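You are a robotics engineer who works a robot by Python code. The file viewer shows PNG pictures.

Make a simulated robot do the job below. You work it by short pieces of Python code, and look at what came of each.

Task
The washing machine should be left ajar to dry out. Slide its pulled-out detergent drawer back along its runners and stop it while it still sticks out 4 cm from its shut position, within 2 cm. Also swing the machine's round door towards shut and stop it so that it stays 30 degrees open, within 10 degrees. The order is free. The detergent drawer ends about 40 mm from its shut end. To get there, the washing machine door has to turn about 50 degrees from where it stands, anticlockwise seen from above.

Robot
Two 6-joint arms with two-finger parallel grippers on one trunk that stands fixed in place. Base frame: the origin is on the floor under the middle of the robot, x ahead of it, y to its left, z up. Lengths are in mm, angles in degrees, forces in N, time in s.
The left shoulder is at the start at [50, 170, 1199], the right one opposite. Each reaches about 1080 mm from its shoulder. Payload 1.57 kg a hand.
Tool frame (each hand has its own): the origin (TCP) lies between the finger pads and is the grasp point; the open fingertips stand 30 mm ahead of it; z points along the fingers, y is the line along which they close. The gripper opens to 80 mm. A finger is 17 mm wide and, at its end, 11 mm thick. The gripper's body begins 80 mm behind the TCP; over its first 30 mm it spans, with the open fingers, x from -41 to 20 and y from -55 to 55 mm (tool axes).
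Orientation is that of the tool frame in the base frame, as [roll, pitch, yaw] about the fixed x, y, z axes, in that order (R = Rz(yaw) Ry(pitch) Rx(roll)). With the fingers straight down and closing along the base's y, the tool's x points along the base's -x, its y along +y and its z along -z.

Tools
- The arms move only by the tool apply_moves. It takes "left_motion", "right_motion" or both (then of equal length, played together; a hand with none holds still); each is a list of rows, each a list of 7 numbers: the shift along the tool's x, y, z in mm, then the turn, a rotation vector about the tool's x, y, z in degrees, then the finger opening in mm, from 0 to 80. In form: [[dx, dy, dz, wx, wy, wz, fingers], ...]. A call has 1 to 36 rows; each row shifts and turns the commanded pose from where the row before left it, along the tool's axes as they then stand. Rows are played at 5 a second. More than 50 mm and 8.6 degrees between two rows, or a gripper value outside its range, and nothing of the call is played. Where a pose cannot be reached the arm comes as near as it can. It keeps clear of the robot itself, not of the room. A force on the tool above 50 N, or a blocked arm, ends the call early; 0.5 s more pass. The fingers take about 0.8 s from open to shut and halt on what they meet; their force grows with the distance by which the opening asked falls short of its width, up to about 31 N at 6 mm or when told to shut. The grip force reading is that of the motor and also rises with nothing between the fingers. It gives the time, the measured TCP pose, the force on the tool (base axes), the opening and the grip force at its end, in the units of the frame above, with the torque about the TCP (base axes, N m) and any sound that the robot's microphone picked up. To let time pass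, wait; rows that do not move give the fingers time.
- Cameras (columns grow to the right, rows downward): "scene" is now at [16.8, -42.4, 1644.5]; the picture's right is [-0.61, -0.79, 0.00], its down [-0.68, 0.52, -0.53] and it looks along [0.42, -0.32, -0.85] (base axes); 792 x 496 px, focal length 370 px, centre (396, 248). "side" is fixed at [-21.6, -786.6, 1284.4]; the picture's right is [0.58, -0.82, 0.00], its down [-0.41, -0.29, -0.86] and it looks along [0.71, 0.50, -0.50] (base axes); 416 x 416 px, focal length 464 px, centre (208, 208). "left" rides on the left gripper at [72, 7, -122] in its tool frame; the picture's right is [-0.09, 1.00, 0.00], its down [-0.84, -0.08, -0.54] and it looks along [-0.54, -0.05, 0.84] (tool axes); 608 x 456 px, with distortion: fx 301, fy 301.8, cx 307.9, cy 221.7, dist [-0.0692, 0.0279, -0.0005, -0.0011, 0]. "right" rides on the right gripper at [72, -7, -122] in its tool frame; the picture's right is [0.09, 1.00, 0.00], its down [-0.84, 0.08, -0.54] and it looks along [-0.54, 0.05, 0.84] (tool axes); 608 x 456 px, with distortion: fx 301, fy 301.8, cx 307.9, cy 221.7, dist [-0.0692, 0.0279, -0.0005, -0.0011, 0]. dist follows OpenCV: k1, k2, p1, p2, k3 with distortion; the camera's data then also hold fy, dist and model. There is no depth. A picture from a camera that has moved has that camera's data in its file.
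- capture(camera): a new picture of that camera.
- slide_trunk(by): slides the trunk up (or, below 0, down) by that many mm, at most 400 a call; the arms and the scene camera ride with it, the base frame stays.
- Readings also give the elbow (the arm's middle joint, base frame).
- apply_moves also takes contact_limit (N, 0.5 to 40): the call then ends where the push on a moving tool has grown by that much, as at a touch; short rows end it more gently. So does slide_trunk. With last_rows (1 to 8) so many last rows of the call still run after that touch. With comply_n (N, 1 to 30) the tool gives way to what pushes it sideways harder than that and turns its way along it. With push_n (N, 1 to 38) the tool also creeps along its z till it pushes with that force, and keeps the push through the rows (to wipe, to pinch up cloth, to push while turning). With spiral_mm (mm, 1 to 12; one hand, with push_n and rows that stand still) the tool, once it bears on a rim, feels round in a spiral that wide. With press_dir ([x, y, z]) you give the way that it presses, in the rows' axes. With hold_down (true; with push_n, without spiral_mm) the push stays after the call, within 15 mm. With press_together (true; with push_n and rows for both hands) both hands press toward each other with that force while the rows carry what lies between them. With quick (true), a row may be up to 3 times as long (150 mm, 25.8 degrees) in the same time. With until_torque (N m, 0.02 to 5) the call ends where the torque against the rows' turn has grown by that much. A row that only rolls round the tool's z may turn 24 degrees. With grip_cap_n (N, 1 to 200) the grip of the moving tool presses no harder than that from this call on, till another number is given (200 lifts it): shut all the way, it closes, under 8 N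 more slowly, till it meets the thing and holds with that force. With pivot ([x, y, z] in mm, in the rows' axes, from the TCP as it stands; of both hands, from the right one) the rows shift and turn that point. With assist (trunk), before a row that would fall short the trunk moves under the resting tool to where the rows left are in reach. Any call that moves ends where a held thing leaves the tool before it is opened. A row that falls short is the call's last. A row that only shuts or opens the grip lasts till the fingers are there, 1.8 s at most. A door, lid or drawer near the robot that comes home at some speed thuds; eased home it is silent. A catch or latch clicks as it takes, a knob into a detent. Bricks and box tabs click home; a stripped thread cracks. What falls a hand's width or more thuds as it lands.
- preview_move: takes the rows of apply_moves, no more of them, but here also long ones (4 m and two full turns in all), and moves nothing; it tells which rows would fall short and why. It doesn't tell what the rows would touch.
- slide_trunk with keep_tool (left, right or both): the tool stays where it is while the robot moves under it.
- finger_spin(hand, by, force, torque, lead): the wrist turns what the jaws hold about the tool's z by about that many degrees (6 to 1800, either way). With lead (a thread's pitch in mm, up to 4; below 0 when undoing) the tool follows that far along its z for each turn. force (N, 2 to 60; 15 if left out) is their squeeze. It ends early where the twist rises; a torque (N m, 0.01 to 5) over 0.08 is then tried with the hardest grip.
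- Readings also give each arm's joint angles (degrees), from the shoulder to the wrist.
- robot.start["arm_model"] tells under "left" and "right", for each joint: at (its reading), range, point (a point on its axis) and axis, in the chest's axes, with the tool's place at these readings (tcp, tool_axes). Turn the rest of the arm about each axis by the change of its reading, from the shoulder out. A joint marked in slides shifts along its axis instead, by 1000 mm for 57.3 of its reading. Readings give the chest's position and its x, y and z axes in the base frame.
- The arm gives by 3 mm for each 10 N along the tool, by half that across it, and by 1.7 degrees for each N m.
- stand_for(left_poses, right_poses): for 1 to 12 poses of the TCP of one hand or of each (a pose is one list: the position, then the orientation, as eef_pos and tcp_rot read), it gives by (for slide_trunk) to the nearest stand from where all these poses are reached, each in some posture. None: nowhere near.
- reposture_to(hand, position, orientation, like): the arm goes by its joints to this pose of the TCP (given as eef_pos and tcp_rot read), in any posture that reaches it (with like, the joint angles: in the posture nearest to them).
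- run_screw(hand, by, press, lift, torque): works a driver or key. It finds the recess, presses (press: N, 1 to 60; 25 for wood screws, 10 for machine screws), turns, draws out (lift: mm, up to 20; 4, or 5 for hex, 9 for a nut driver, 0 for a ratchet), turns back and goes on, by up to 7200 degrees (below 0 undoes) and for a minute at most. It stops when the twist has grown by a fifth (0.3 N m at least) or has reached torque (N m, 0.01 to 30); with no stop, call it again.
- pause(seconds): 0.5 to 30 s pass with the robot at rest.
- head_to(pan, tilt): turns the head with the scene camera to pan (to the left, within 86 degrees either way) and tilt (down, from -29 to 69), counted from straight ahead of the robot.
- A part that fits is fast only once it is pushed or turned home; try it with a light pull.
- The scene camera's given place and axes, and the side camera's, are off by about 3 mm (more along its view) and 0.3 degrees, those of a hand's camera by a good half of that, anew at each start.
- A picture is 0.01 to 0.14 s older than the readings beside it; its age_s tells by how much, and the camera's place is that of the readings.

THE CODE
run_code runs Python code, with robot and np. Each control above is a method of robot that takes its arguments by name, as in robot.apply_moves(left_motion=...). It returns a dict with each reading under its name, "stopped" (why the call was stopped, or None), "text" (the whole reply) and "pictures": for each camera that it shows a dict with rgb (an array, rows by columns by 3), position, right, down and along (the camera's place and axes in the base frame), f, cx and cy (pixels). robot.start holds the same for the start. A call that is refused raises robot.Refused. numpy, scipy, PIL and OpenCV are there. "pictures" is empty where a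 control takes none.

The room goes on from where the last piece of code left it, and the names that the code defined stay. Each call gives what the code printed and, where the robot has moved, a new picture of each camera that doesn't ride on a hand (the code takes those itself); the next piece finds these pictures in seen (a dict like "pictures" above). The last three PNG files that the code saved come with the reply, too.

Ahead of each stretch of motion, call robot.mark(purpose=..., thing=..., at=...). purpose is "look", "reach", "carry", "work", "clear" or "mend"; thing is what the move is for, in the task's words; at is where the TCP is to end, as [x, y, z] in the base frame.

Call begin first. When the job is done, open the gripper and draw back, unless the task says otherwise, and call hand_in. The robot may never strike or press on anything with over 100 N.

Request:
begin()

```text
The code runs in /workdir/runs/start0.
t: 0.0
left_eef_pos: [794.1, 169.9, 977.5]
left_tcp_rot: [179.9, 0.1, -179.9]
left_wrist_force: [-0.2, -0.4, -0.8]
left_ft_torque: [-0.01, 0.0, 0.02]
left_gripper_width: 80.0
left_grasp_force: 0.0
left_joint angles: [0.0, 0.0, 11.6, 7.9, 0.0, -89.8, 0.0]
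left_elbow: [690.2, 169.4, 1199.1]
right_eef_pos: [474.9, -451.2, 977.7]
right_tcp_rot: [-179.9, 0.1, 180.0]
right_wrist_force: [-0.3, -0.7, 0.1]
right_ft_torque: [0.01, 0.01, -0.03]
right_gripper_width: 79.9
right_grasp_force: 0.0
right_joint angles: [33.4, 0.0, 3.1, 3.1, 0.0, -89.9, -33.4]
right_elbow: [388.0, -393.6, 1199.4]
trunk travel left (down, up): [-704.0, 266.0]
chest position: [2.7, -0.3, 1197.7]
chest axes: [[1.0, -0.0002, -0.0013], [0.0002, 1.0, 0.0004], [0.0013, -0.0004, 1.0]]
head pan, tilt: [-37.4, 58.2]
at 0 s; pictures: scene, side
```

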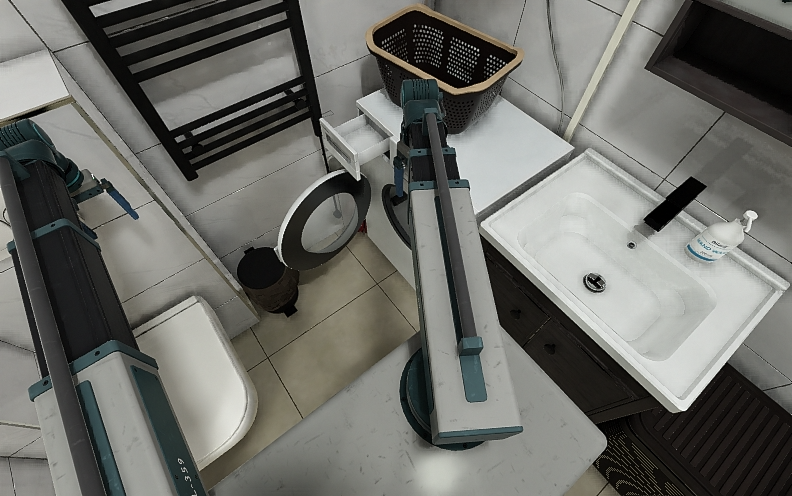

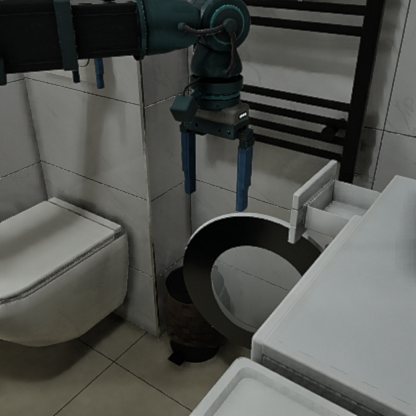

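```python
import numpy as np, cv2
from PIL import Image
print(robot.start.keys())
print(robot.start['arm_model'])
P0={}
for c in ['scene','side','left','right']:
    r=robot.capture(camera=c)
    P0[c]=r['pictures'][c]
    print(c,{k:v for k,v in P0[c].items() if k!='rgb'})
def save(im,name,box=None,s=1):
    a=im['rgb'] if isinstance(im,dict) else im
    a=np.asarray(a).astype(np.uint8)
    if box: a=a[box[1]:box[3],box[0]:box[2]]
    a=cv2.resize(a,None,fx=s,fy=s,interpolation=cv2.INTER_CUBIC)
    Image.fromarray(a).save(name)
save(P0['scene'],'a.png',(240,60,480,300),4)
save(P0['side'],'b.png',(160,130,416,386),4)
save(P0['right'],'c.png',None,2)
```

```text
dict_keys(['stopped', 'text', 't', 'left_eef_pos', 'left_tcp_rot', 'left_wrist_force', 'left_ft_torque', 'left_gripper_width', 'left_grasp_force', 'left_joint angles', 'left_elbow', 'right_eef_pos', 'right_tcp_rot', 'right_wrist_force', 'right_ft_torque', 'right_gripper_width', 'right_grasp_force', 'right_joint angles', 'right_elbow', 'trunk travel left (down, up)', 'chest position', 'chest axes', 'head pan, tilt', 'pictures', 'arm_model'])
{'left': {'at': [0.0, 0.0, 11.63, 7.94, -0.02, -89.8, 0.0], 'range': [[-107.0, 107.0], [0.0, 0.0], [0.0, 14.0], [0.0, 14.0], [-164.0, 164.0], [-115.0, 115.0], [-172.0, 172.0]], 'point': [[48.5, 170.5, -109.3], [48.4, 170.5, 0.7], [531.3, 170.5, 1.4], [689.9, 170.5, 1.6], [689.9, 170.5, 1.6], [789.9, 170.5, 1.7], [790.2, 170.5, -63.3]], 'axis': [[-0.0013, 0.0004, 1.0], [0.0, 0.0, 0.0], [1.0, -0.0001, 0.0014], [1.0, -0.0001, 0.0014], [-1.0, 0.0001, -0.0014], [-0.0001, -1.0, 0.0002], [-0.0048, 0.0002, 1.0]], 'slides': [False, False, True, True, False, False, False], 'tcp': [790.9, 170.4, -218.3], 'tool_axes': [[-1.0, 0.0001, -0.0048], [0.0001, 1.0, -0.0002], [0.0048, -0.0002, -1.0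]]}, 'right': {'at': [33.42, 0.01, 3.08, 3.08, 0.04, -89.89, -33.44], 'range': [[-107.0, 107.0], [0.0, 0.0], [0.0, 14.0], [0.0, 14.0], [-164.0, 164.0], [-115.0, 115.0], [-172.0, 172.0]], 'point': [[48.5, -169.5, -109.1], [48.4, -169.5, 0.9], [327.0, -353.3, 1.3], [388.5, -394.0, 1.4], [388.5, -394.0, 1.4], [472.0, -449.1, 1.6], [472.2, -449.1, -63.4]], 'axis': [[0.0013, -0.0004, -1.0], [0.0, 0.0, 0.0], [0.8346, -0.5508, 0.0014], [0.8346, -0.5508, 0.0014], [0.8346, -0.5508, 0.0014], [-0.5508, -0.8346, -0.0011], [0.0033, -0.0009, -1.0]], 'slides': [False, False, True, True, False, False, False], 'tcp': [472.7, -449.2, -218.4], 'tool_axes': [[-1.0, -0.0002, -0.0033], [-0.0002, 1.0, -0.0009], [0.0033, -0.0009, -1.0]]}}
scene {'position': array([  16.8,  -42.4, 1644.5]), 'right': array([-6.074e-01, -7.944e-01,  5.000e-04]), 'down': array([-0.676 ,  0.5165, -0.5256]), 'along': array([ 0.4173, -0.3196, -0.8507]), 'f': 370.3, 'cx': 396.0, 'cy': 248.0, 'age_s': 0.016}
side {'position': array([ -21.6, -786.6, 1284.4]), 'right': array([ 0.5752, -0.818 ,  0.    ]), 'down': array([-0.4118, -0.2896, -0.864 ]), 'along': array([ 0.7068,  0.497 , -0.5035]), 'f': 464.3, 'cx': 208.0, 'cy': 208.0, 'age_s': 0.017}
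left {'position': array([ 720.4,  175.1, 1098.4]), 'right': array([9.240e-02, 9.957e-01, 5.000e-04]), 'down': array([ 0.8355, -0.0777,  0.5438]), 'along': array([ 0.5416, -0.0498, -0.8392]), 'f': 301.0, 'cx': 307.9, 'cy': 221.7, 'fy': 301.8, 'dist': array([-0.0692,  0.0279, -0.0005, -0.0011,  0.    ]), 'model': 'radial', 'age_s': 0.025}
right {'position': array([ 403.9, -456.2, 1097.8]), 'right': array([-9.350e-02,  9.956e-01, -8.000e-04]), 'down': array([0.8364, 0.079 , 0.5425]), 'along': array([ 0.5401,  0.0501, -0.84  ]), 'f': 301.0, 'cx': 307.9, 'cy': 221.7, 'fy': 301.8, 'dist': array([-0.0692,  0.0279, -0.0005, -0.0011,  0.    ]), 'model': 'radial', 'age_s': 0.014}
at 0 s; pictures: a.png, b.png, c.png
```

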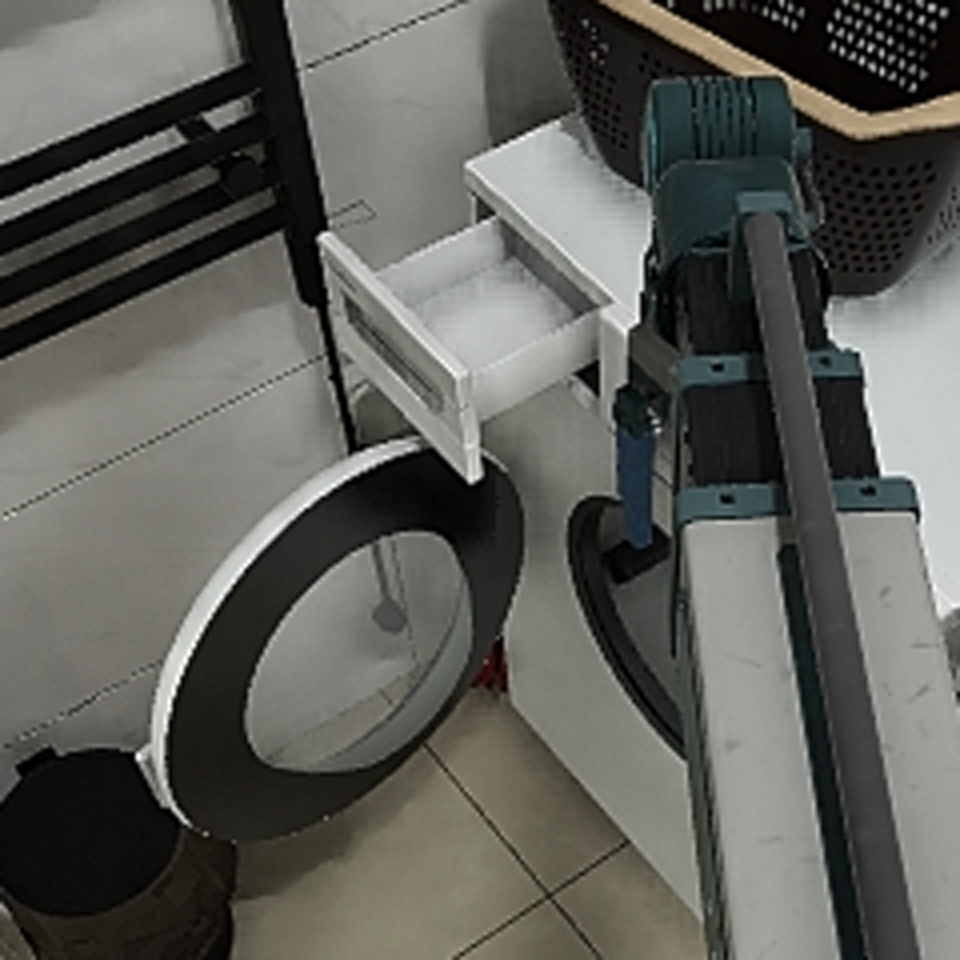

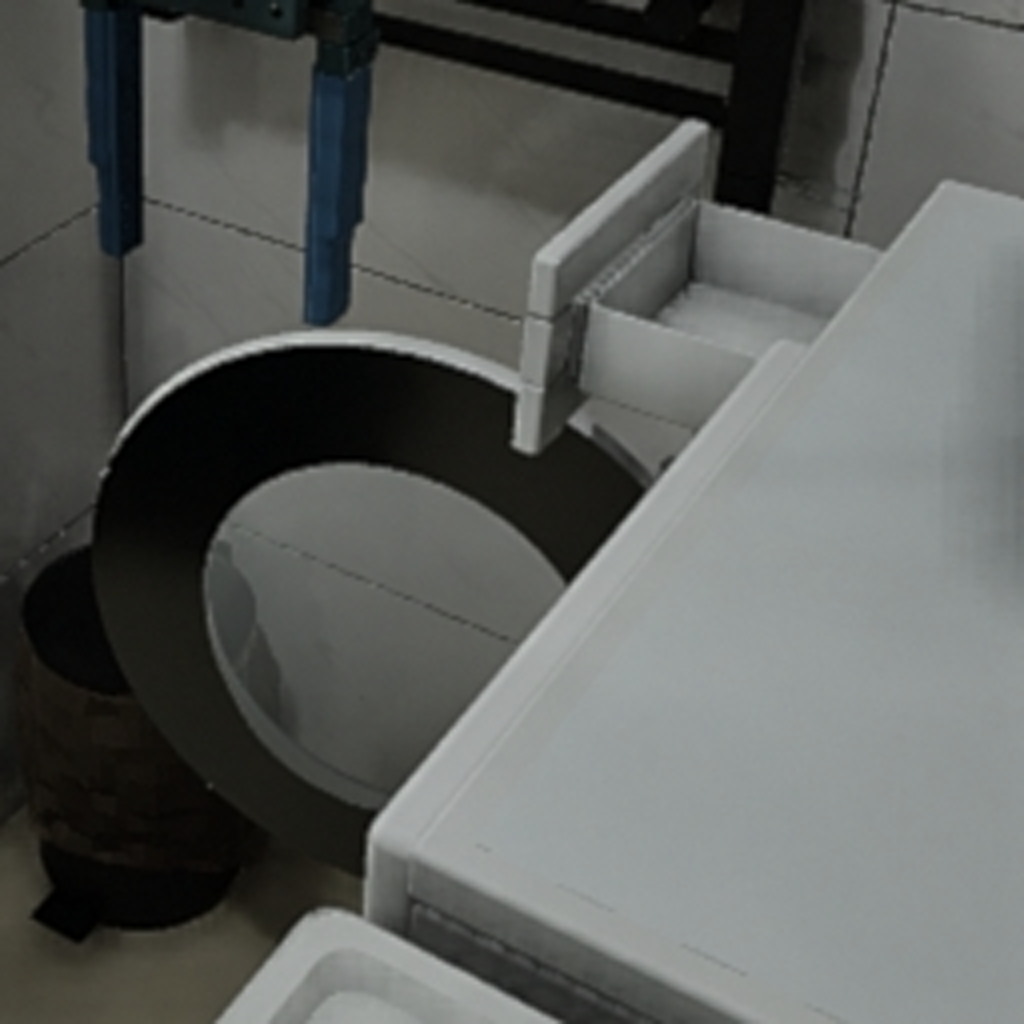

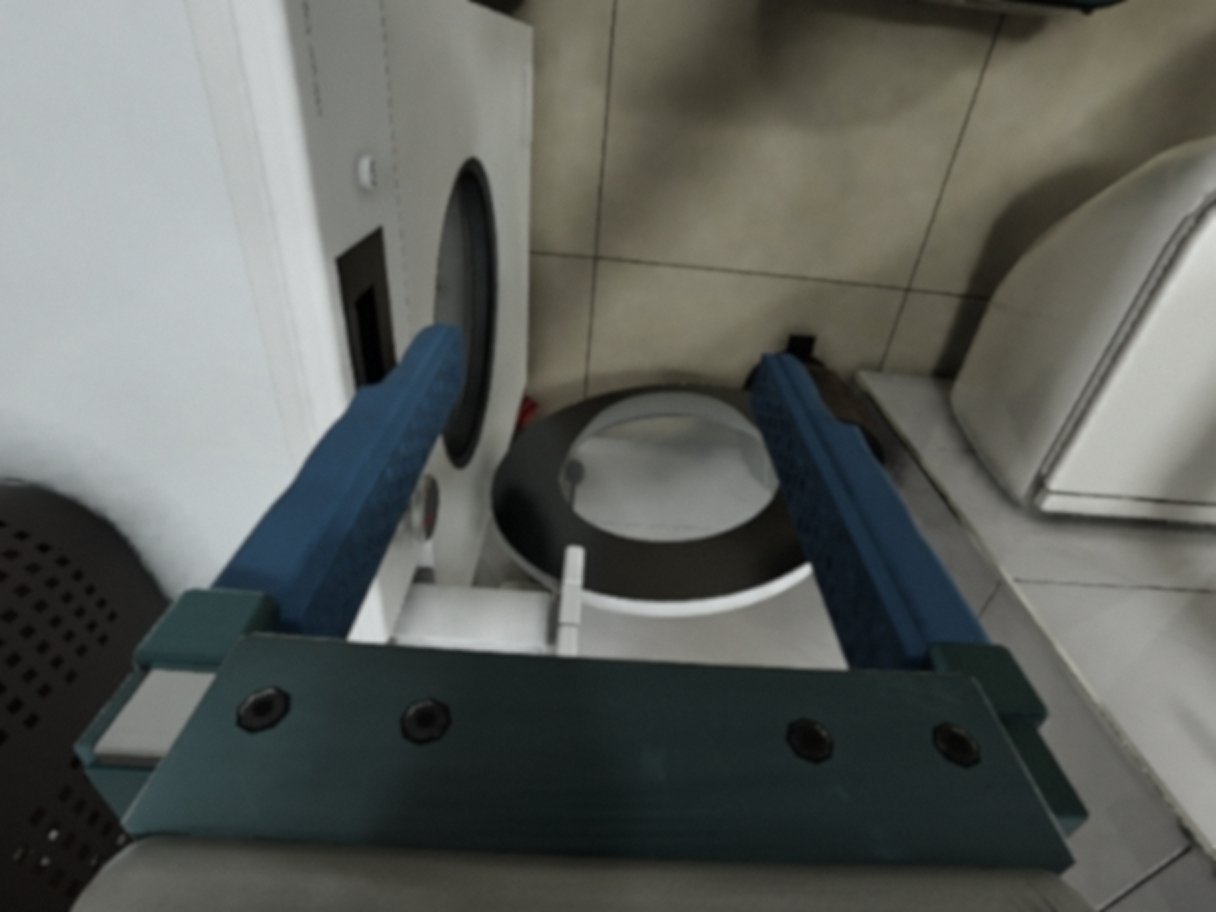

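```python
save(P0['left'],'a.png',None,2)
save(P0['scene'],'b.png',None,2)
save(P0['side'],'c.png',None,3)
```

```text
at 0 s; pictures: a.png, b.png, c.png
```

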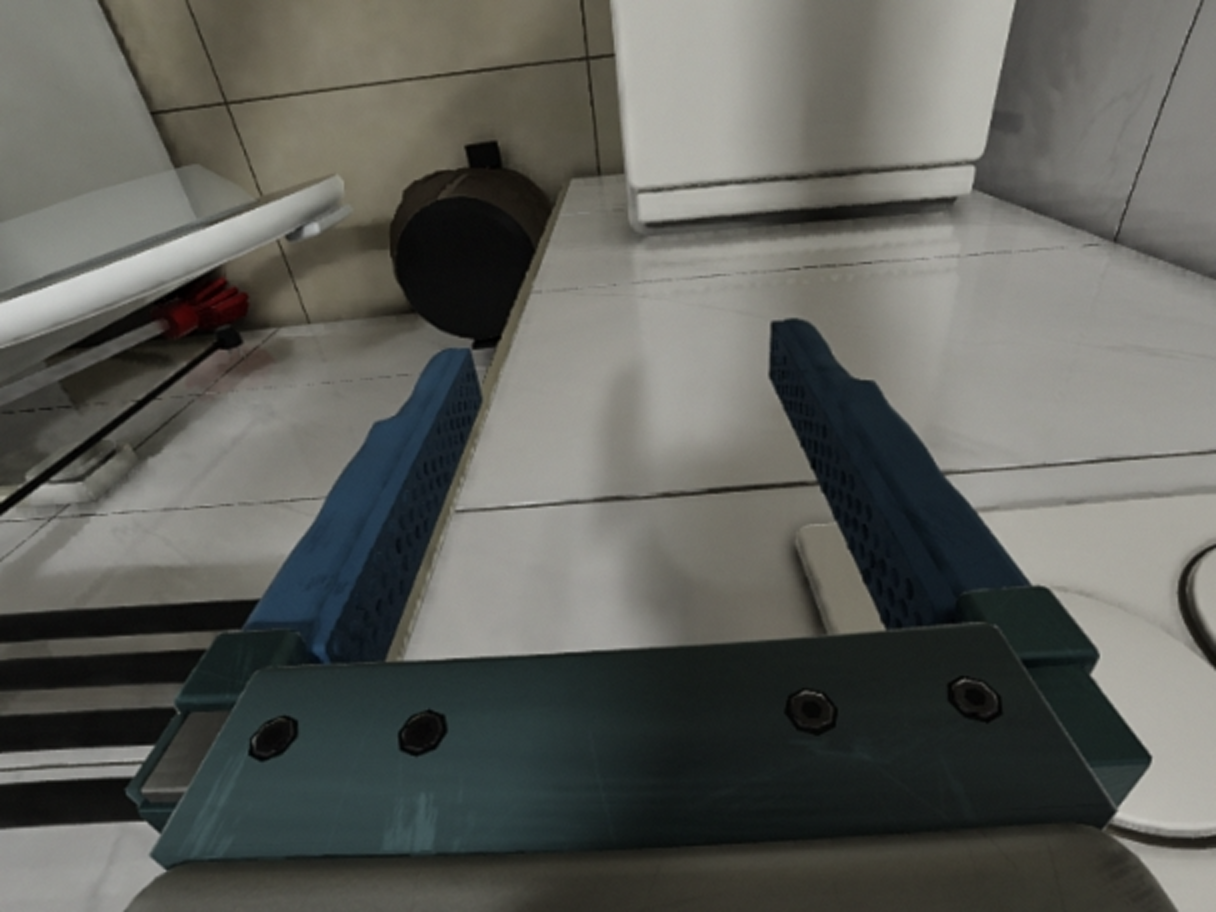

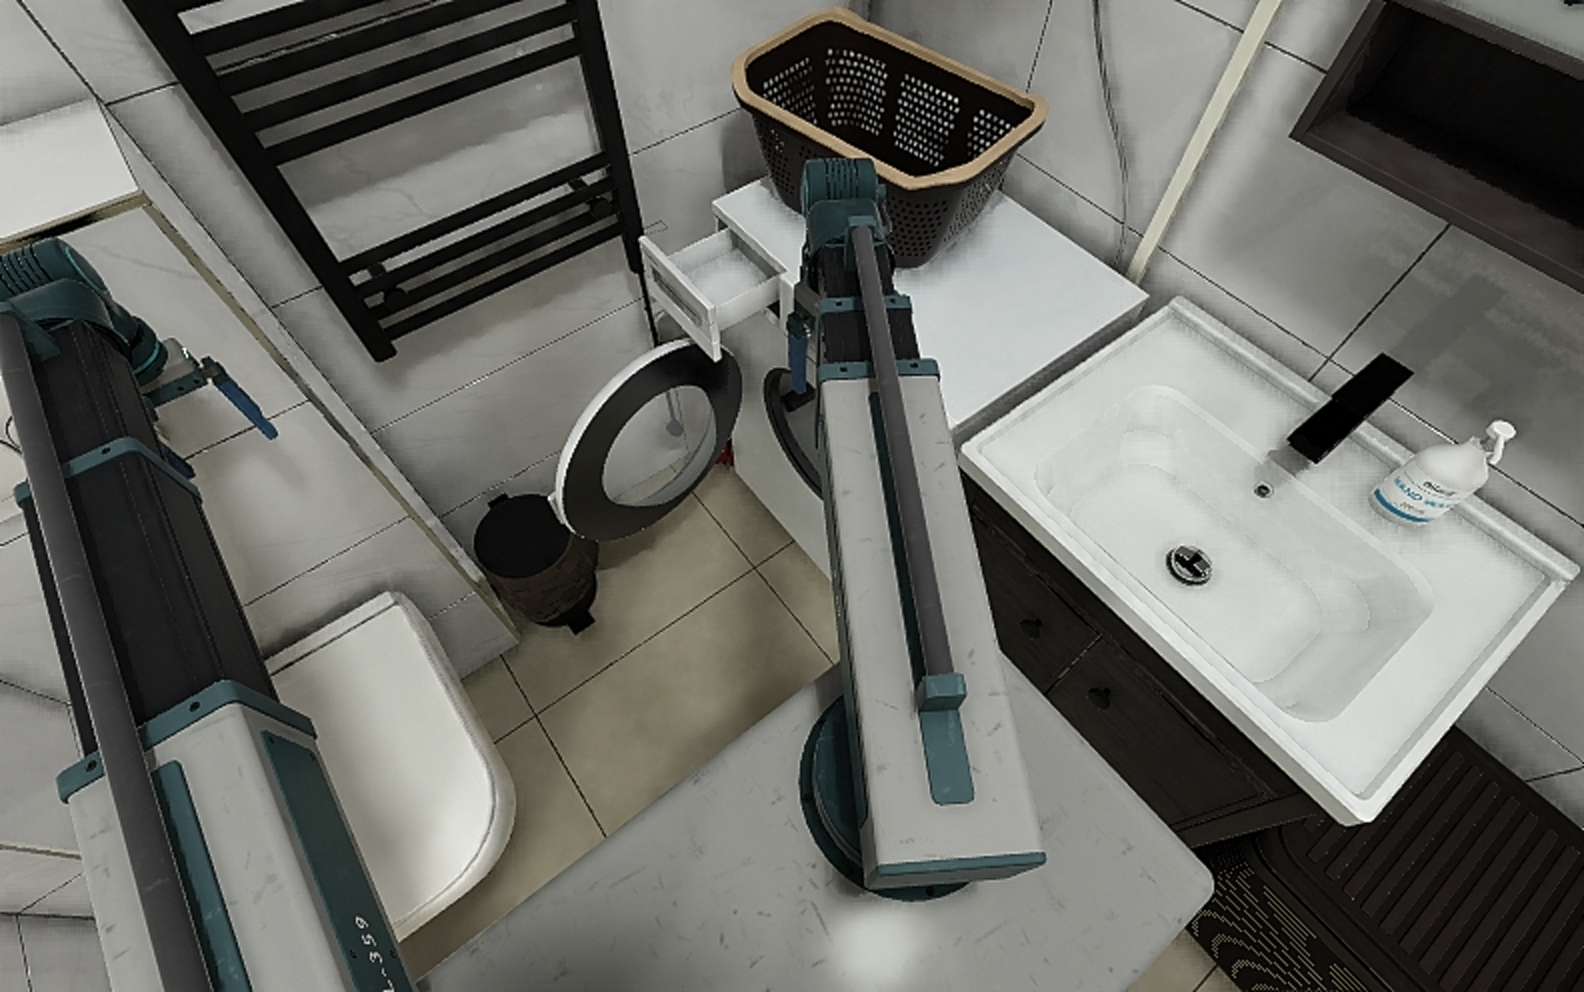

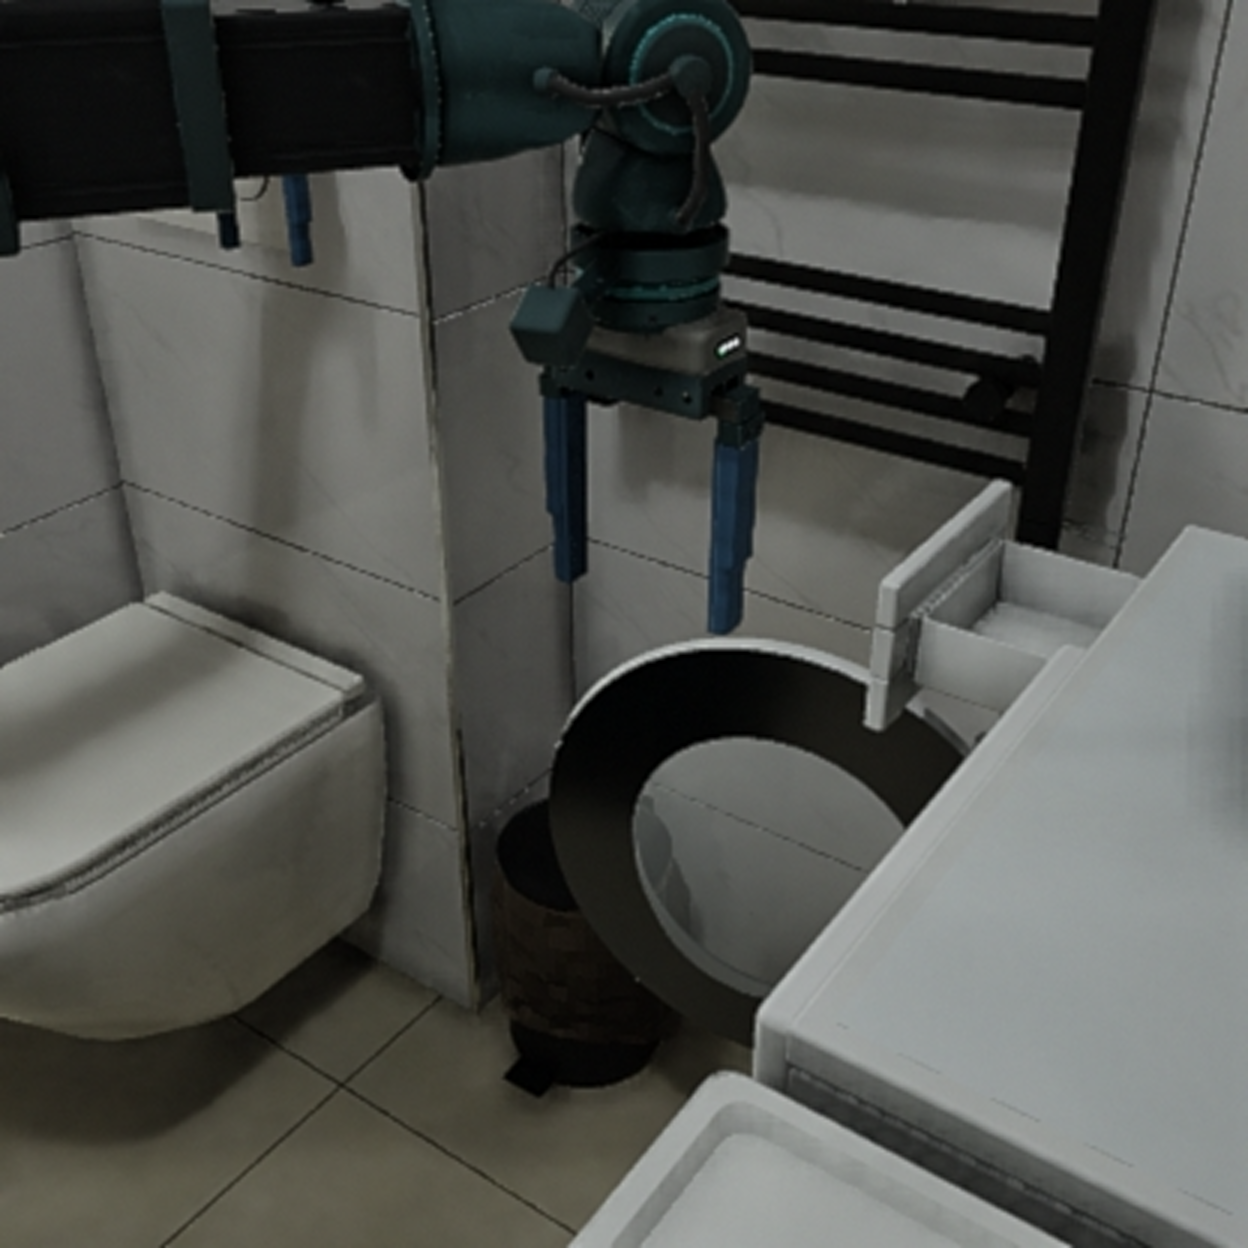

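```python
def ray(p,uv):
    u,v=uv
    if 'dist' in p:
        K=np.array([[p['f'],0,p['cx']],[0,p['fy'],p['cy']],[0,0,1.]])
        x,y=cv2.undistortPoints(np.array([[[u,v]]],float),K,np.array(p['dist'],float))[0,0]
    else:
        x,y=(u-p['cx'])/p['f'],(v-p['cy'])/p['f']
    d=np.array(p['along'])+x*np.array(p['right'])+y*np.array(p['down'])
    return np.array(p['position'],float),d/np.linalg.norm(d)
def proj(p,X):
    X=np.atleast_2d(np.array(X,float))-p['position']
    c=np.stack([X@p['right'],X@p['down'],X@p['along']],1)
    x,y=c[:,0]/c[:,2],c[:,1]/c[:,2]
    if 'dist' in p:
        k1,k2,p1,p2,k3=p['dist'];r2=x*x+y*y
        g=1+k1*r2+k2*r2*r2+k3*r2**3
        x,y=x*g+2*p1*x*y+p2*(r2+2*x*x),y*g+p1*(r2+2*y*y)+2*p2*x*y
    return np.stack([p['f']*x+p['cx'],p.get('fy',p['f'])*y+p['cy']],1)
def tri(obs):
    A=np.zeros((3,3));b=np.zeros(3)
    for p,uv in obs:
        o,d=ray(p,uv);M=np.eye(3)-np.outer(d,d);A+=M;b+=M@o
    X=np.linalg.solve(A,b)
    return X.round(1),[np.round(proj(p,X)[0]-uv,1) for p,uv in obs]
def onplane(p,uv,ax,val):
    o,d=ray(p,uv);return (o+d*(val-o[ax])/d[ax]).round(1)
S,D,L,R=P0['scene'],P0['side'],P0['left'],P0['right']
sc=lambda x,y:(240+(x+.5)/4-.5,60+(y+.5)/4-.5)
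sd=lambda x,y:(160+(x+.5)/4-.5,130+(y+.5)/4-.5)
h2=lambda x,y:((x+.5)/2-.5,(y+.5)/2-.5)
s3=lambda x,y:((x+.5)/3-.5,(y+.5)/3-.5)
print('drawer near top front',tri([(S,sc(457,379)),(D,sd(534,262))]))
print('drawer far top front',tri([(S,sc(320,237)),(D,sd(688,120))]))
print('drawer near bot front',tri([(S,sc(470,484)),(D,sd(513,448)),(R,h2(584,547))]))
print('machine far top corner',tri([(S,sc(466,163)),(D,sd(945,181))]))
print('panel top by drawer',tri([(S,sc(600,312)),(D,sd(778,341))]))
print('box far wall top front',tri([(S,sc(378,271)),(D,sd(698,201))]))
print('ledge corner floor',tri([(S,h2(519,643)),(D,s3(476,1008)),(L,h2(570,179)),(R,h2(857,372))]))
print('pedal',tri([(S,h2(581,622)),(D,s3(528,1077)),(L,h2(483,152)),(R,h2(801,345))]))
print('floor machine corner near',onplane(R,h2(533,27),2,0),'far',onplane(R,h2(526,400),2,0),onplane(S,sc(510,700),2,0),onplane(S,sc(700,920),2,0),onplane(L,h2(175,165),2,0),onplane(L,h2(100,0),2,0))
for z in (840,850,860):
    print(z,onplane(D,sd(372,828),2,z),onplane(D,sd(778,341),2,z),onplane(D,sd(945,181),2,z),onplane(S,h2(1148,295),2,z))
print('tile',onplane(R,h2(597,258),2,0),onplane(R,h2(909,289),2,0),onplane(R,h2(614,0),2,0),onplane(S,h2(536,713),2,0),onplane(S,h2(755,568),2,0))
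save(S,'a.png',(300,90,420,200),9)
save(D,'b.png',(280,150,400,260),9)
save(R,'c.png',(160,220,320,340),7)
```

```text
drawer near top front (array([ 761.3, -449.9,  829.9]), [array([0. , 0.4]), array([ 0.4, -0.4])])
drawer far top front (array([ 961.2, -449.9,  834.4]), [array([-0.,  0.]), array([ 0., -0.])])
drawer near bot front (array([ 759.7, -449.7,  713.9]), [array([0.4, 0.2]), array([0.3, 0.3]), array([0.7, 1. ])])
machine far top corner (array([ 965. , -596.9,  835.3]), [array([-0. ,  0.2]), array([ 0.2, -0.3])])
panel top by drawer (array([ 752.9, -580.3,  831.7]), [array([0. , 0.2]), array([ 0.2, -0.3])])
box far wall top front (array([ 922.8, -477.4,  807.6]), [array([0. , 0.9]), array([ 0.9, -1. ])])
ledge corner floor (array([888.2,  82.3,   8.2]), [array([ 1. , -0.9]), array([-1. ,  1.1]), array([0.3, 1. ]), array([1. , 0.4])])
pedal (array([830.6, -53.7,  31.3]), [array([0.8, 0.3]), array([0.6, 0.3]), array([-0.3,  1.4]), array([ 1.7, -0.1])])
floor machine corner near [ 367.6 -588.     0. ] far [1019.6 -587.5    0. ] [ 983.8 -588.7    0. ] [ 578.5 -587.4    0. ] [ 791.9 -592.3    0. ] [ 563.  -592.9    0. ]
840 [ 366.1 -584.3  840. ] [ 737.3 -584.1  840. ] [ 952.9 -598.9  840. ] [ 368.9 -999.3  840. ]
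850 [ 357.3 -588.9  850. ] [ 720.3 -588.6  850. ] [ 931.  -603.1  850. ] [ 364.6 -987.4  850. ]
860 [ 348.6 -593.4  860. ] [ 703.2 -593.2  860. ] [ 909.  -607.3  860. ] [ 360.2 -975.5  860. ]
tile [ 713.2 -463.2   -0. ] [711. 129.   0.] [ 322.  -467.6    0. ] [720.8 132.    0. ] [ 715.1 -461.1    0. ]
at 0 s; pictures: a.png, b.png, c.png
```

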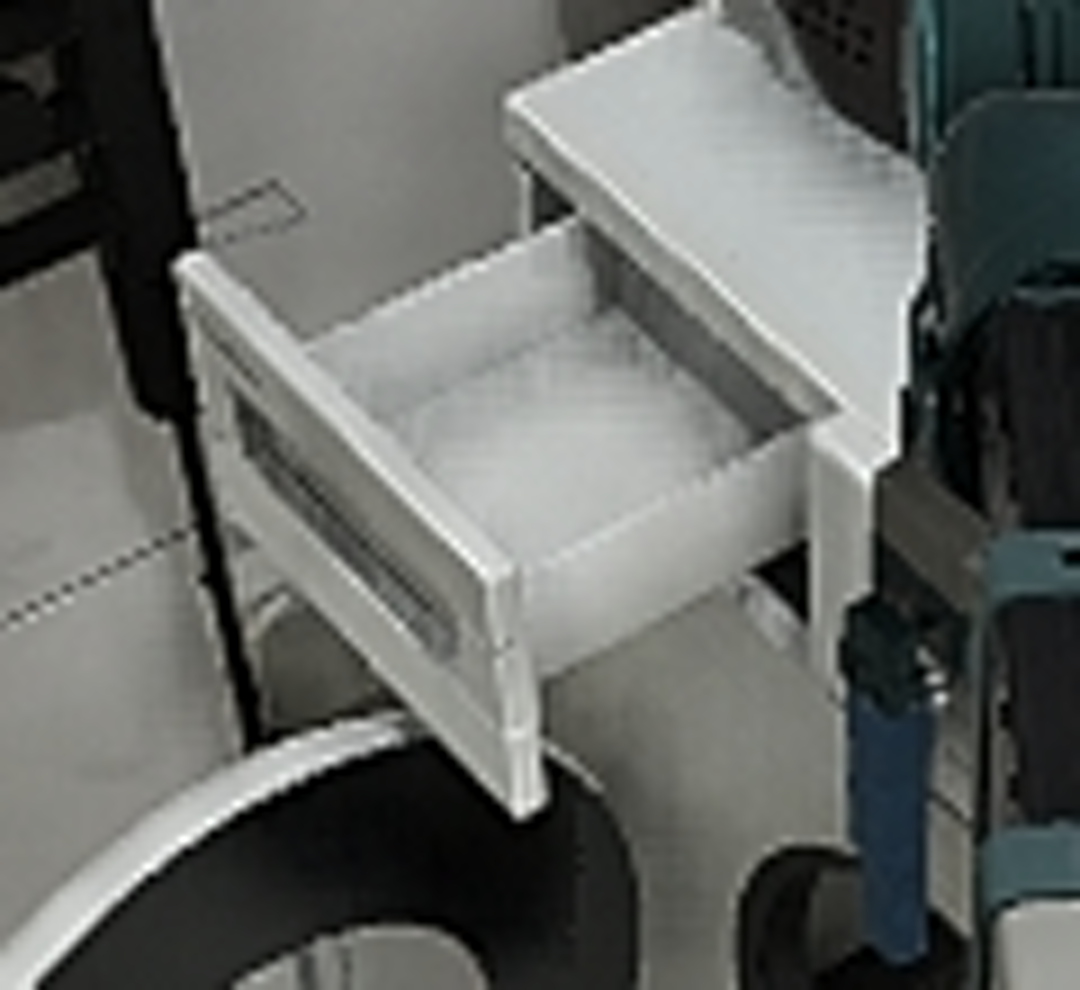

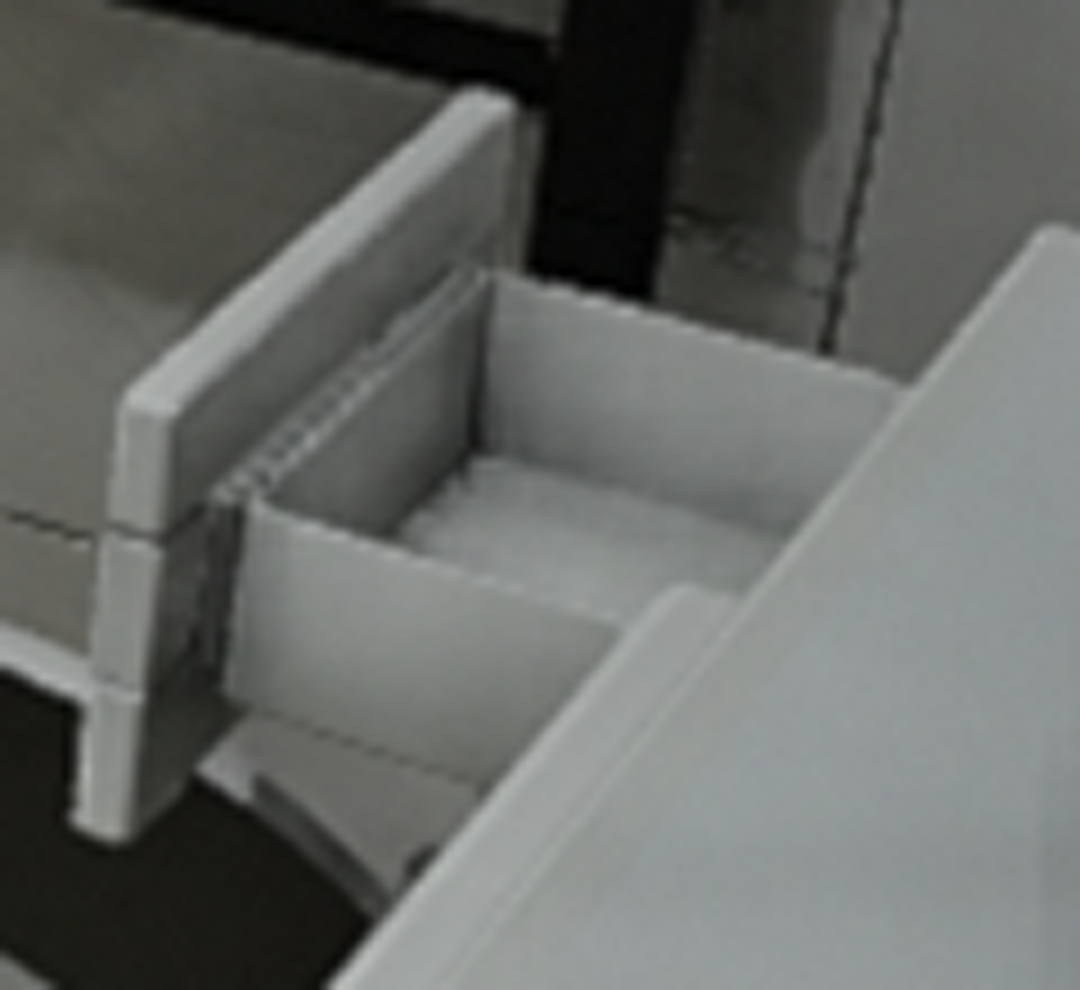

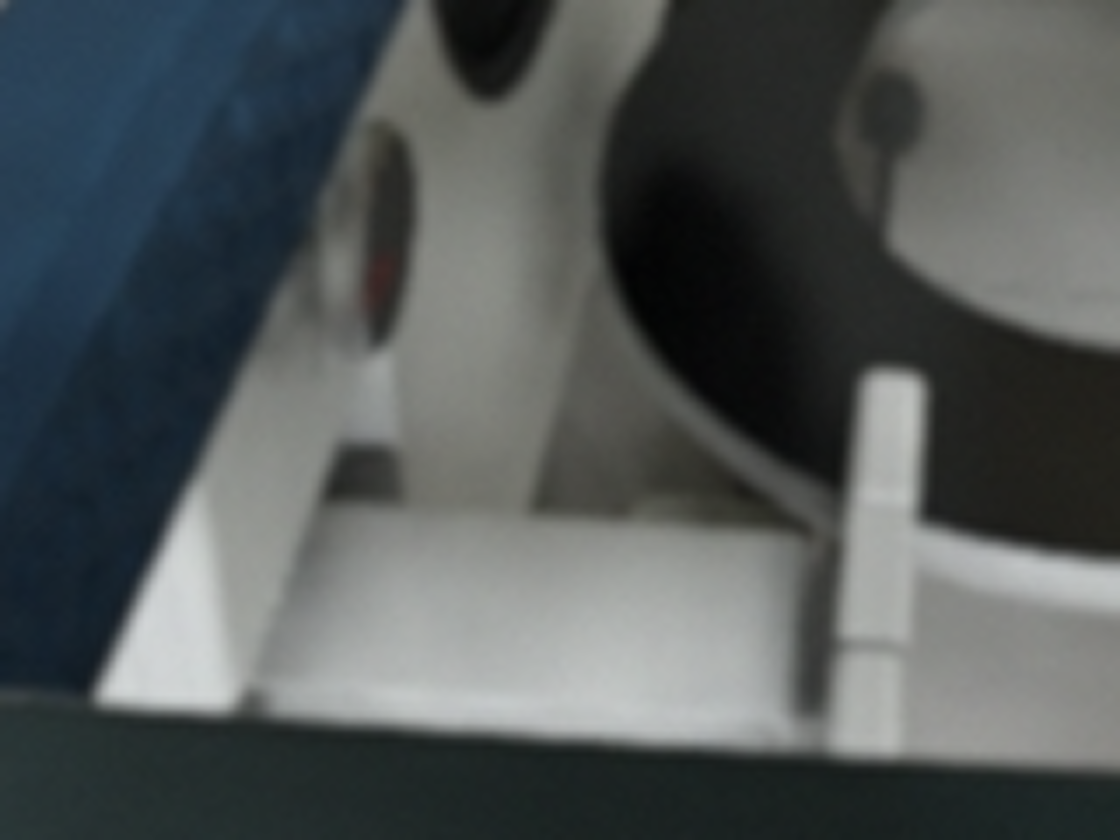

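```python
from scipy.optimize import least_squares
outer=[(S,[sc(*q) for q in [(166,740),(178,680),(215,610),(270,540),(340,483),(420,447),(510,470),(524,530),(510,610),(470,690),(400,765),(330,815),(260,840),(200,830),(172,790)]]),
(D,[sd(*q) for q in [(93,540),(110,470),(170,395),(250,355),(330,346),(420,358),(500,390),(620,465),(105,630),(150,720),(210,788),(300,850),(360,875)]]),
(R,[h2(*q) for q in [(492,495),(510,540),(550,575),(620,595),(690,600),(760,587),(805,565),(505,455),(550,415),(620,390),(680,385),(740,390)]])]
inner=[(S,[sc(*q) for q in [(245,720),(262,650),(310,585),(380,538),(430,533),(465,570),(472,630),(440,700),(380,757),(320,772),(265,762)]]),
(D,[sd(*q) for q in [(204,590),(225,515),(280,472),(340,462),(420,473),(500,513),(560,575),(222,680),(280,765),(350,805)]]),
(R,[h2(*q) for q in [(559,480),(580,515),(620,535),(670,541),(730,530),(770,500),(575,440),(620,402),(670,392),(720,400)]])]
def circ_res(c,yaw,r,sets):
    n=np.array([np.cos(yaw),np.sin(yaw),0]);out=[]
    for p,pts in sets:
        t=np.linspace(0,2*np.pi,1441);u=np.array([-n[1],n[0],0])
        X=c+r*(np.outer(np.cos(t),u)+np.outer(np.sin(t),[0,0,1]))
        q=proj(p,X)
        for uv in pts:
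            i=np.argmin(((q-uv)**2).sum(1));i=min(i,len(q)-2)
            tt=q[i+1]-q[i];tt/=np.linalg.norm(tt);e=np.array(uv)-q[i]
            out.append(tt[0]*e[1]-tt[1]*e[0])
    return np.array(out)
for sets,r0 in((outer,230),(inner,150)):
    f=least_squares(lambda v:circ_res(v[:3],v[3],v[4],sets),[880,-330,440,0.17,r0],x_scale=[1,1,1,.005,1],diff_step=1e-4)
    print(f.x[:3].round(1),np.degrees(f.x[3]),f.x[4],np.std(f.fun))
port=[(R,[h2(*q) for q in [(472,157),(490,195),(497,280),(493,370),(480,440),(460,467),(445,440),(435,300),(445,220),(458,172)]]),(S,[sc(*q) for q in [(600,496),(572,515),(567,560),(585,620),(625,695),(680,757)]])]
f=least_squares(lambda v:circ_res(v[:3],np.pi/2,v[3],port),[665,-590,440,170],diff_step=1e-4)
print(f.x.round(1),np.std(f.fun))
save(L,'a.png',(0,60,200,200),6)
save(S,'b.png',(260,160,380,280),9)
```

```text
[ 834.6 -347.2  472.5] 9.679063144858967 225.05493051943114 0.7684413170714677
[ 824.2 -350.7  473.3] 9.49028451520797 146.21347459536466 2.1984963073682073
[ 667.7 -594.8  451.2  168.7] 0.5493847227635977
at 0 s; pictures: a.png, b.png
```

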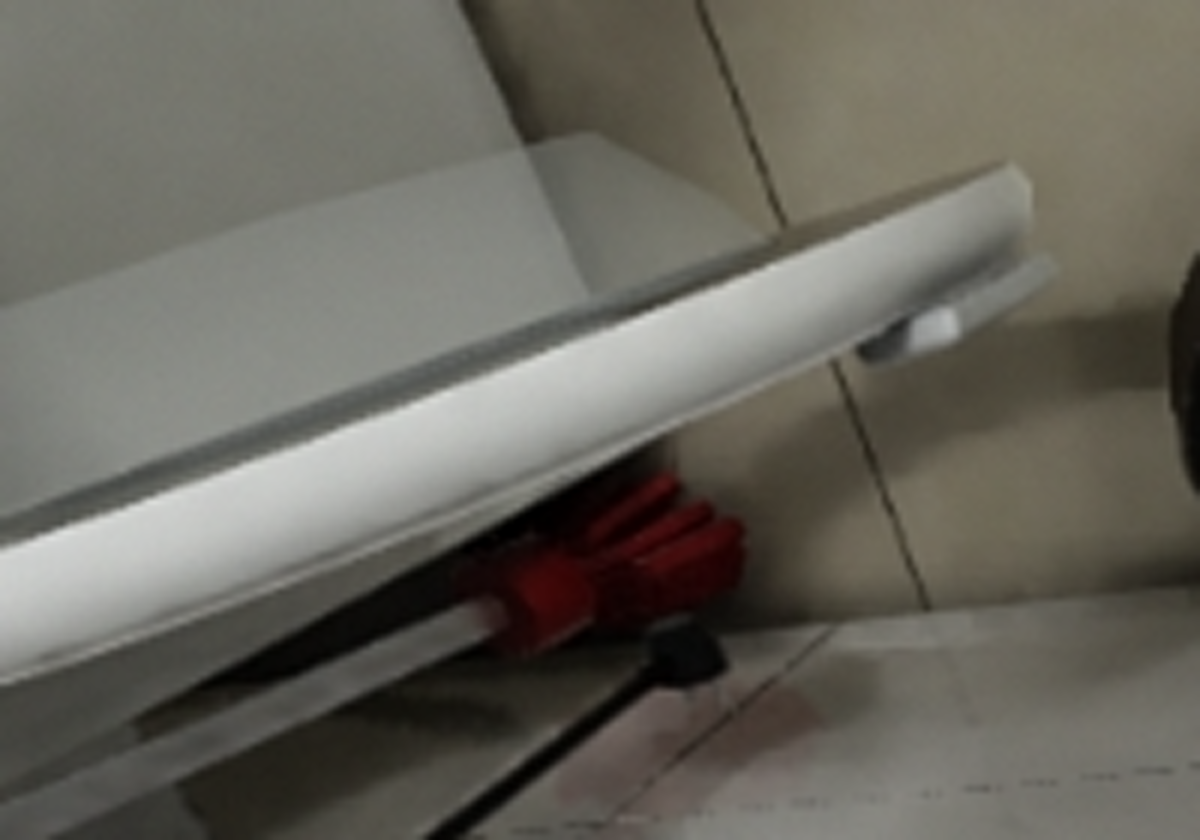

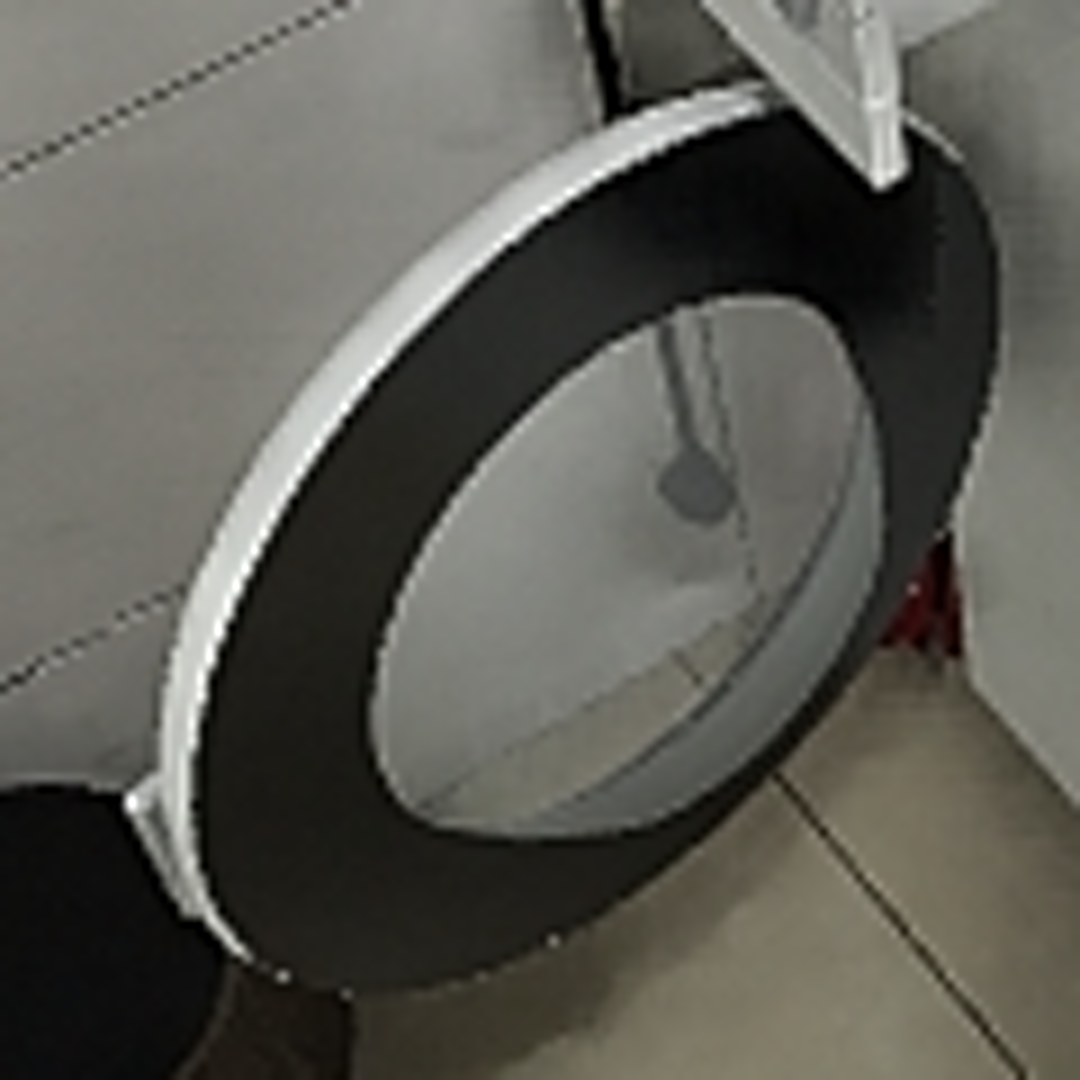

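```python
from scipy.spatial.transform import Rotation as Rot
print('basket base S',[onplane(S,h2(*q),2,835) for q in [(778,195),(900,268),(930,262),(1000,190)]])
print('basket base R',[onplane(R,h2(*q),2,835) for q in [(0,482),(60,495),(120,535),(170,595)]])
for z in (1000,1050,1100,1150):
    print('rim',z,[onplane(S,h2(*q),2,z) for q in [(732,75),(742,100),(910,190),(965,178),(1047,108),(838,10)]])
print('chest corner',[onplane(S,h2(*q),2,1085) for q in [(1213,880),(1000,650),(830,670),(420,975)]])
print('sink',[onplane(S,h2(*q),2,850) for q in [(960,450),(1355,825),(1175,297)]])
print('toilet lid corner',tri([(S,h2(388,592)),(D,s3(362,678)),(L,h2(637,222))]))
print('flush plate',[onplane(L,h2(*q),0,876) for q in [(800,530),(830,630)]])
# door rim thickness from left camera
c0=np.array([834.6,-347.2,472.5]);a0=np.radians(9.7);n0=np.array([np.cos(a0),np.sin(a0),0]);u0=np.array([-n0[1],n0[0],0])
def overlay(p,curves,name,box=None,s=4):
    a=np.asarray(p['rgb']).astype(np.uint8)
    if box is None: box=(0,0,a.shape[1],a.shape[0])
    a=cv2.resize(a[box[1]:box[3],box[0]:box[2]],None,fx=s,fy=s,interpolation=cv2.INTER_CUBIC).copy()
    cols=[(255,0,0),(0,255,0),(0,128,255),(255,255,0),(255,0,255)]
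    for i,X in enumerate(curves):
        q=(proj(p,X)-box[:2]+.5)*s-.5
        cv2.polylines(a,[np.clip(q,-1e4,1e4).round().astype(np.int32)],False,cols[i%5],1,cv2.LINE_AA)
    Image.fromarray(a).save(name)
t=np.linspace(0,2*np.pi,181)
circ=lambda c,u,r:c+r*(np.outer(np.cos(t),u)+np.outer(np.sin(t),[0,0,1]))
overlay(L,[circ(c0,u0,225),circ(c0+30*n0,u0,225)],'a.png',(0,60,200,200),6)
overlay(S,[circ(c0,u0,225),circ(c0+30*n0,u0,225)],'b.png',(260,160,380,280),9)
th=np.radians(80.3);Rm=np.array([[np.cos(th),-np.sin(th)],[np.sin(th),np.cos(th)]])
for cs in ([665,-587],[664,-583],[667,-590]):
    print('hinge',np.linalg.solve(np.eye(2)-Rm,np.array(cs)-Rm@c0[:2]))
def pose(r,h='right'): return np.array(r[h+'_eef_pos'],float),Rot.from_euler('xyz',r[h+'_tcp_rot'],degrees=True)
def down(deg):
    a=np.radians(deg);x=np.array([np.cos(a),np.sin(a),0]);z=np.array([0,0,-1.]);return Rot.from_matrix(np.stack([x,np.cross(z,x),z],1))
def rows_from(p0,R0,path):
    out=[]
    for p,Rr,g in path:
        out.append(list(R0.inv().apply(p-p0))+list((R0.inv()*Rr).as_rotvec(degrees=True))+[float(g)]);p0,R0=p,Rr
    return [[float(x) for x in r] for r in out]
def ease(n): 
    s=np.arange(1,n+1)/n;return .5-.5*np.cos(np.pi*s)
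def line(p0,R0,g0,p1,R1,g1,n):
    w=(R0.inv()*R1).as_rotvec()
    return [(p0+(np.array(p1)-p0)*s,R0*Rot.from_rotvec(w*s),g0+(g1-g0)*s) for s in ease(n)]
p,Rr=pose(robot.start)
rows=rows_from(p,Rr,[(a,b,50) for a,b,c in line(p,Rr,80,[845,-405,977.7],down(90),50,18)])
print(robot.preview_move(right_motion=rows)['text'])
e=list(down(90).as_euler('xyz',degrees=True))
print(robot.stand_for(right_poses=[[845,-405,815]+e,[845,-532,815]+e])['text'])
```

```text
basket base S [array([ 912.3, -696.3,  835. ]), array([ 649. , -741.1,  835. ]), array([ 630.4, -788.5,  835. ]), array([  690.6, -1009. ,   835. ])]
basket base R [array([ 631.4, -785.2,  835. ]), array([ 637.7, -754.6,  835. ]), array([ 665.5, -730.3,  835. ]), array([ 715.3, -716. ,  835. ])]
rim 1000 [array([1011.9, -683.5, 1000. ]), array([ 945.8, -655.9, 1000. ]), array([ 628.3, -713.7, 1000. ]), array([ 601.4, -792.4, 1000. ]), array([  648.3, -1010.6,  1000. ]), array([1067.6, -944.9, 1000. ])]
rim 1050 [array([ 934.7, -633.7, 1050. ]), array([ 873.7, -608.3, 1050. ]), array([ 580.9, -661.6, 1050. ]), array([ 556.1, -734.2, 1050. ]), array([ 599.3, -935.5, 1050. ]), array([ 986.1, -874.9, 1050. ])]
rim 1100 [array([ 857.5, -584. , 1100. ]), array([ 801.6, -560.7, 1100. ]), array([ 533.4, -609.5, 1100. ]), array([ 510.7, -676. , 1100. ]), array([ 550.3, -860.4, 1100. ]), array([ 904.6, -804.8, 1100. ])]
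rim 1150 [array([ 780.3, -534.3, 1150. ]), array([ 729.6, -513.1, 1150. ]), array([ 486. , -557.4, 1150. ]), array([ 465.4, -617.8, 1150. ]), array([ 501.3, -785.3, 1150. ]), array([ 823.1, -734.8, 1150. ])]
chest corner [array([-121.6, -293.2, 1085. ]), array([  79.2, -296.1, 1085. ]), array([ 147.9, -179.6, 1085. ]), array([ 151.2,  152. , 1085. ])]
sink [array([ 330.1, -559.1,  850. ]), array([-235.4, -551.2,  850. ]), array([  337. , -1016.4,   850. ])]
toilet lid corner (array([862.1, 185.7, 470.9]), [array([ 0.8, -0.5]), array([-0.2, -0.1]), array([ 1.2, -0.1])])
flush plate [array([876. , 230.5, 926.9]), array([876. , 228.1, 974. ])]
hinge [ 891.93389828 -567.625059  ]
hinge [ 889.06302425 -566.21777751]
hinge [ 894.7120538  -567.93962198]
every row is in reach
by: None
at 0 s; pictures: scene, side, a.png, b.png
```

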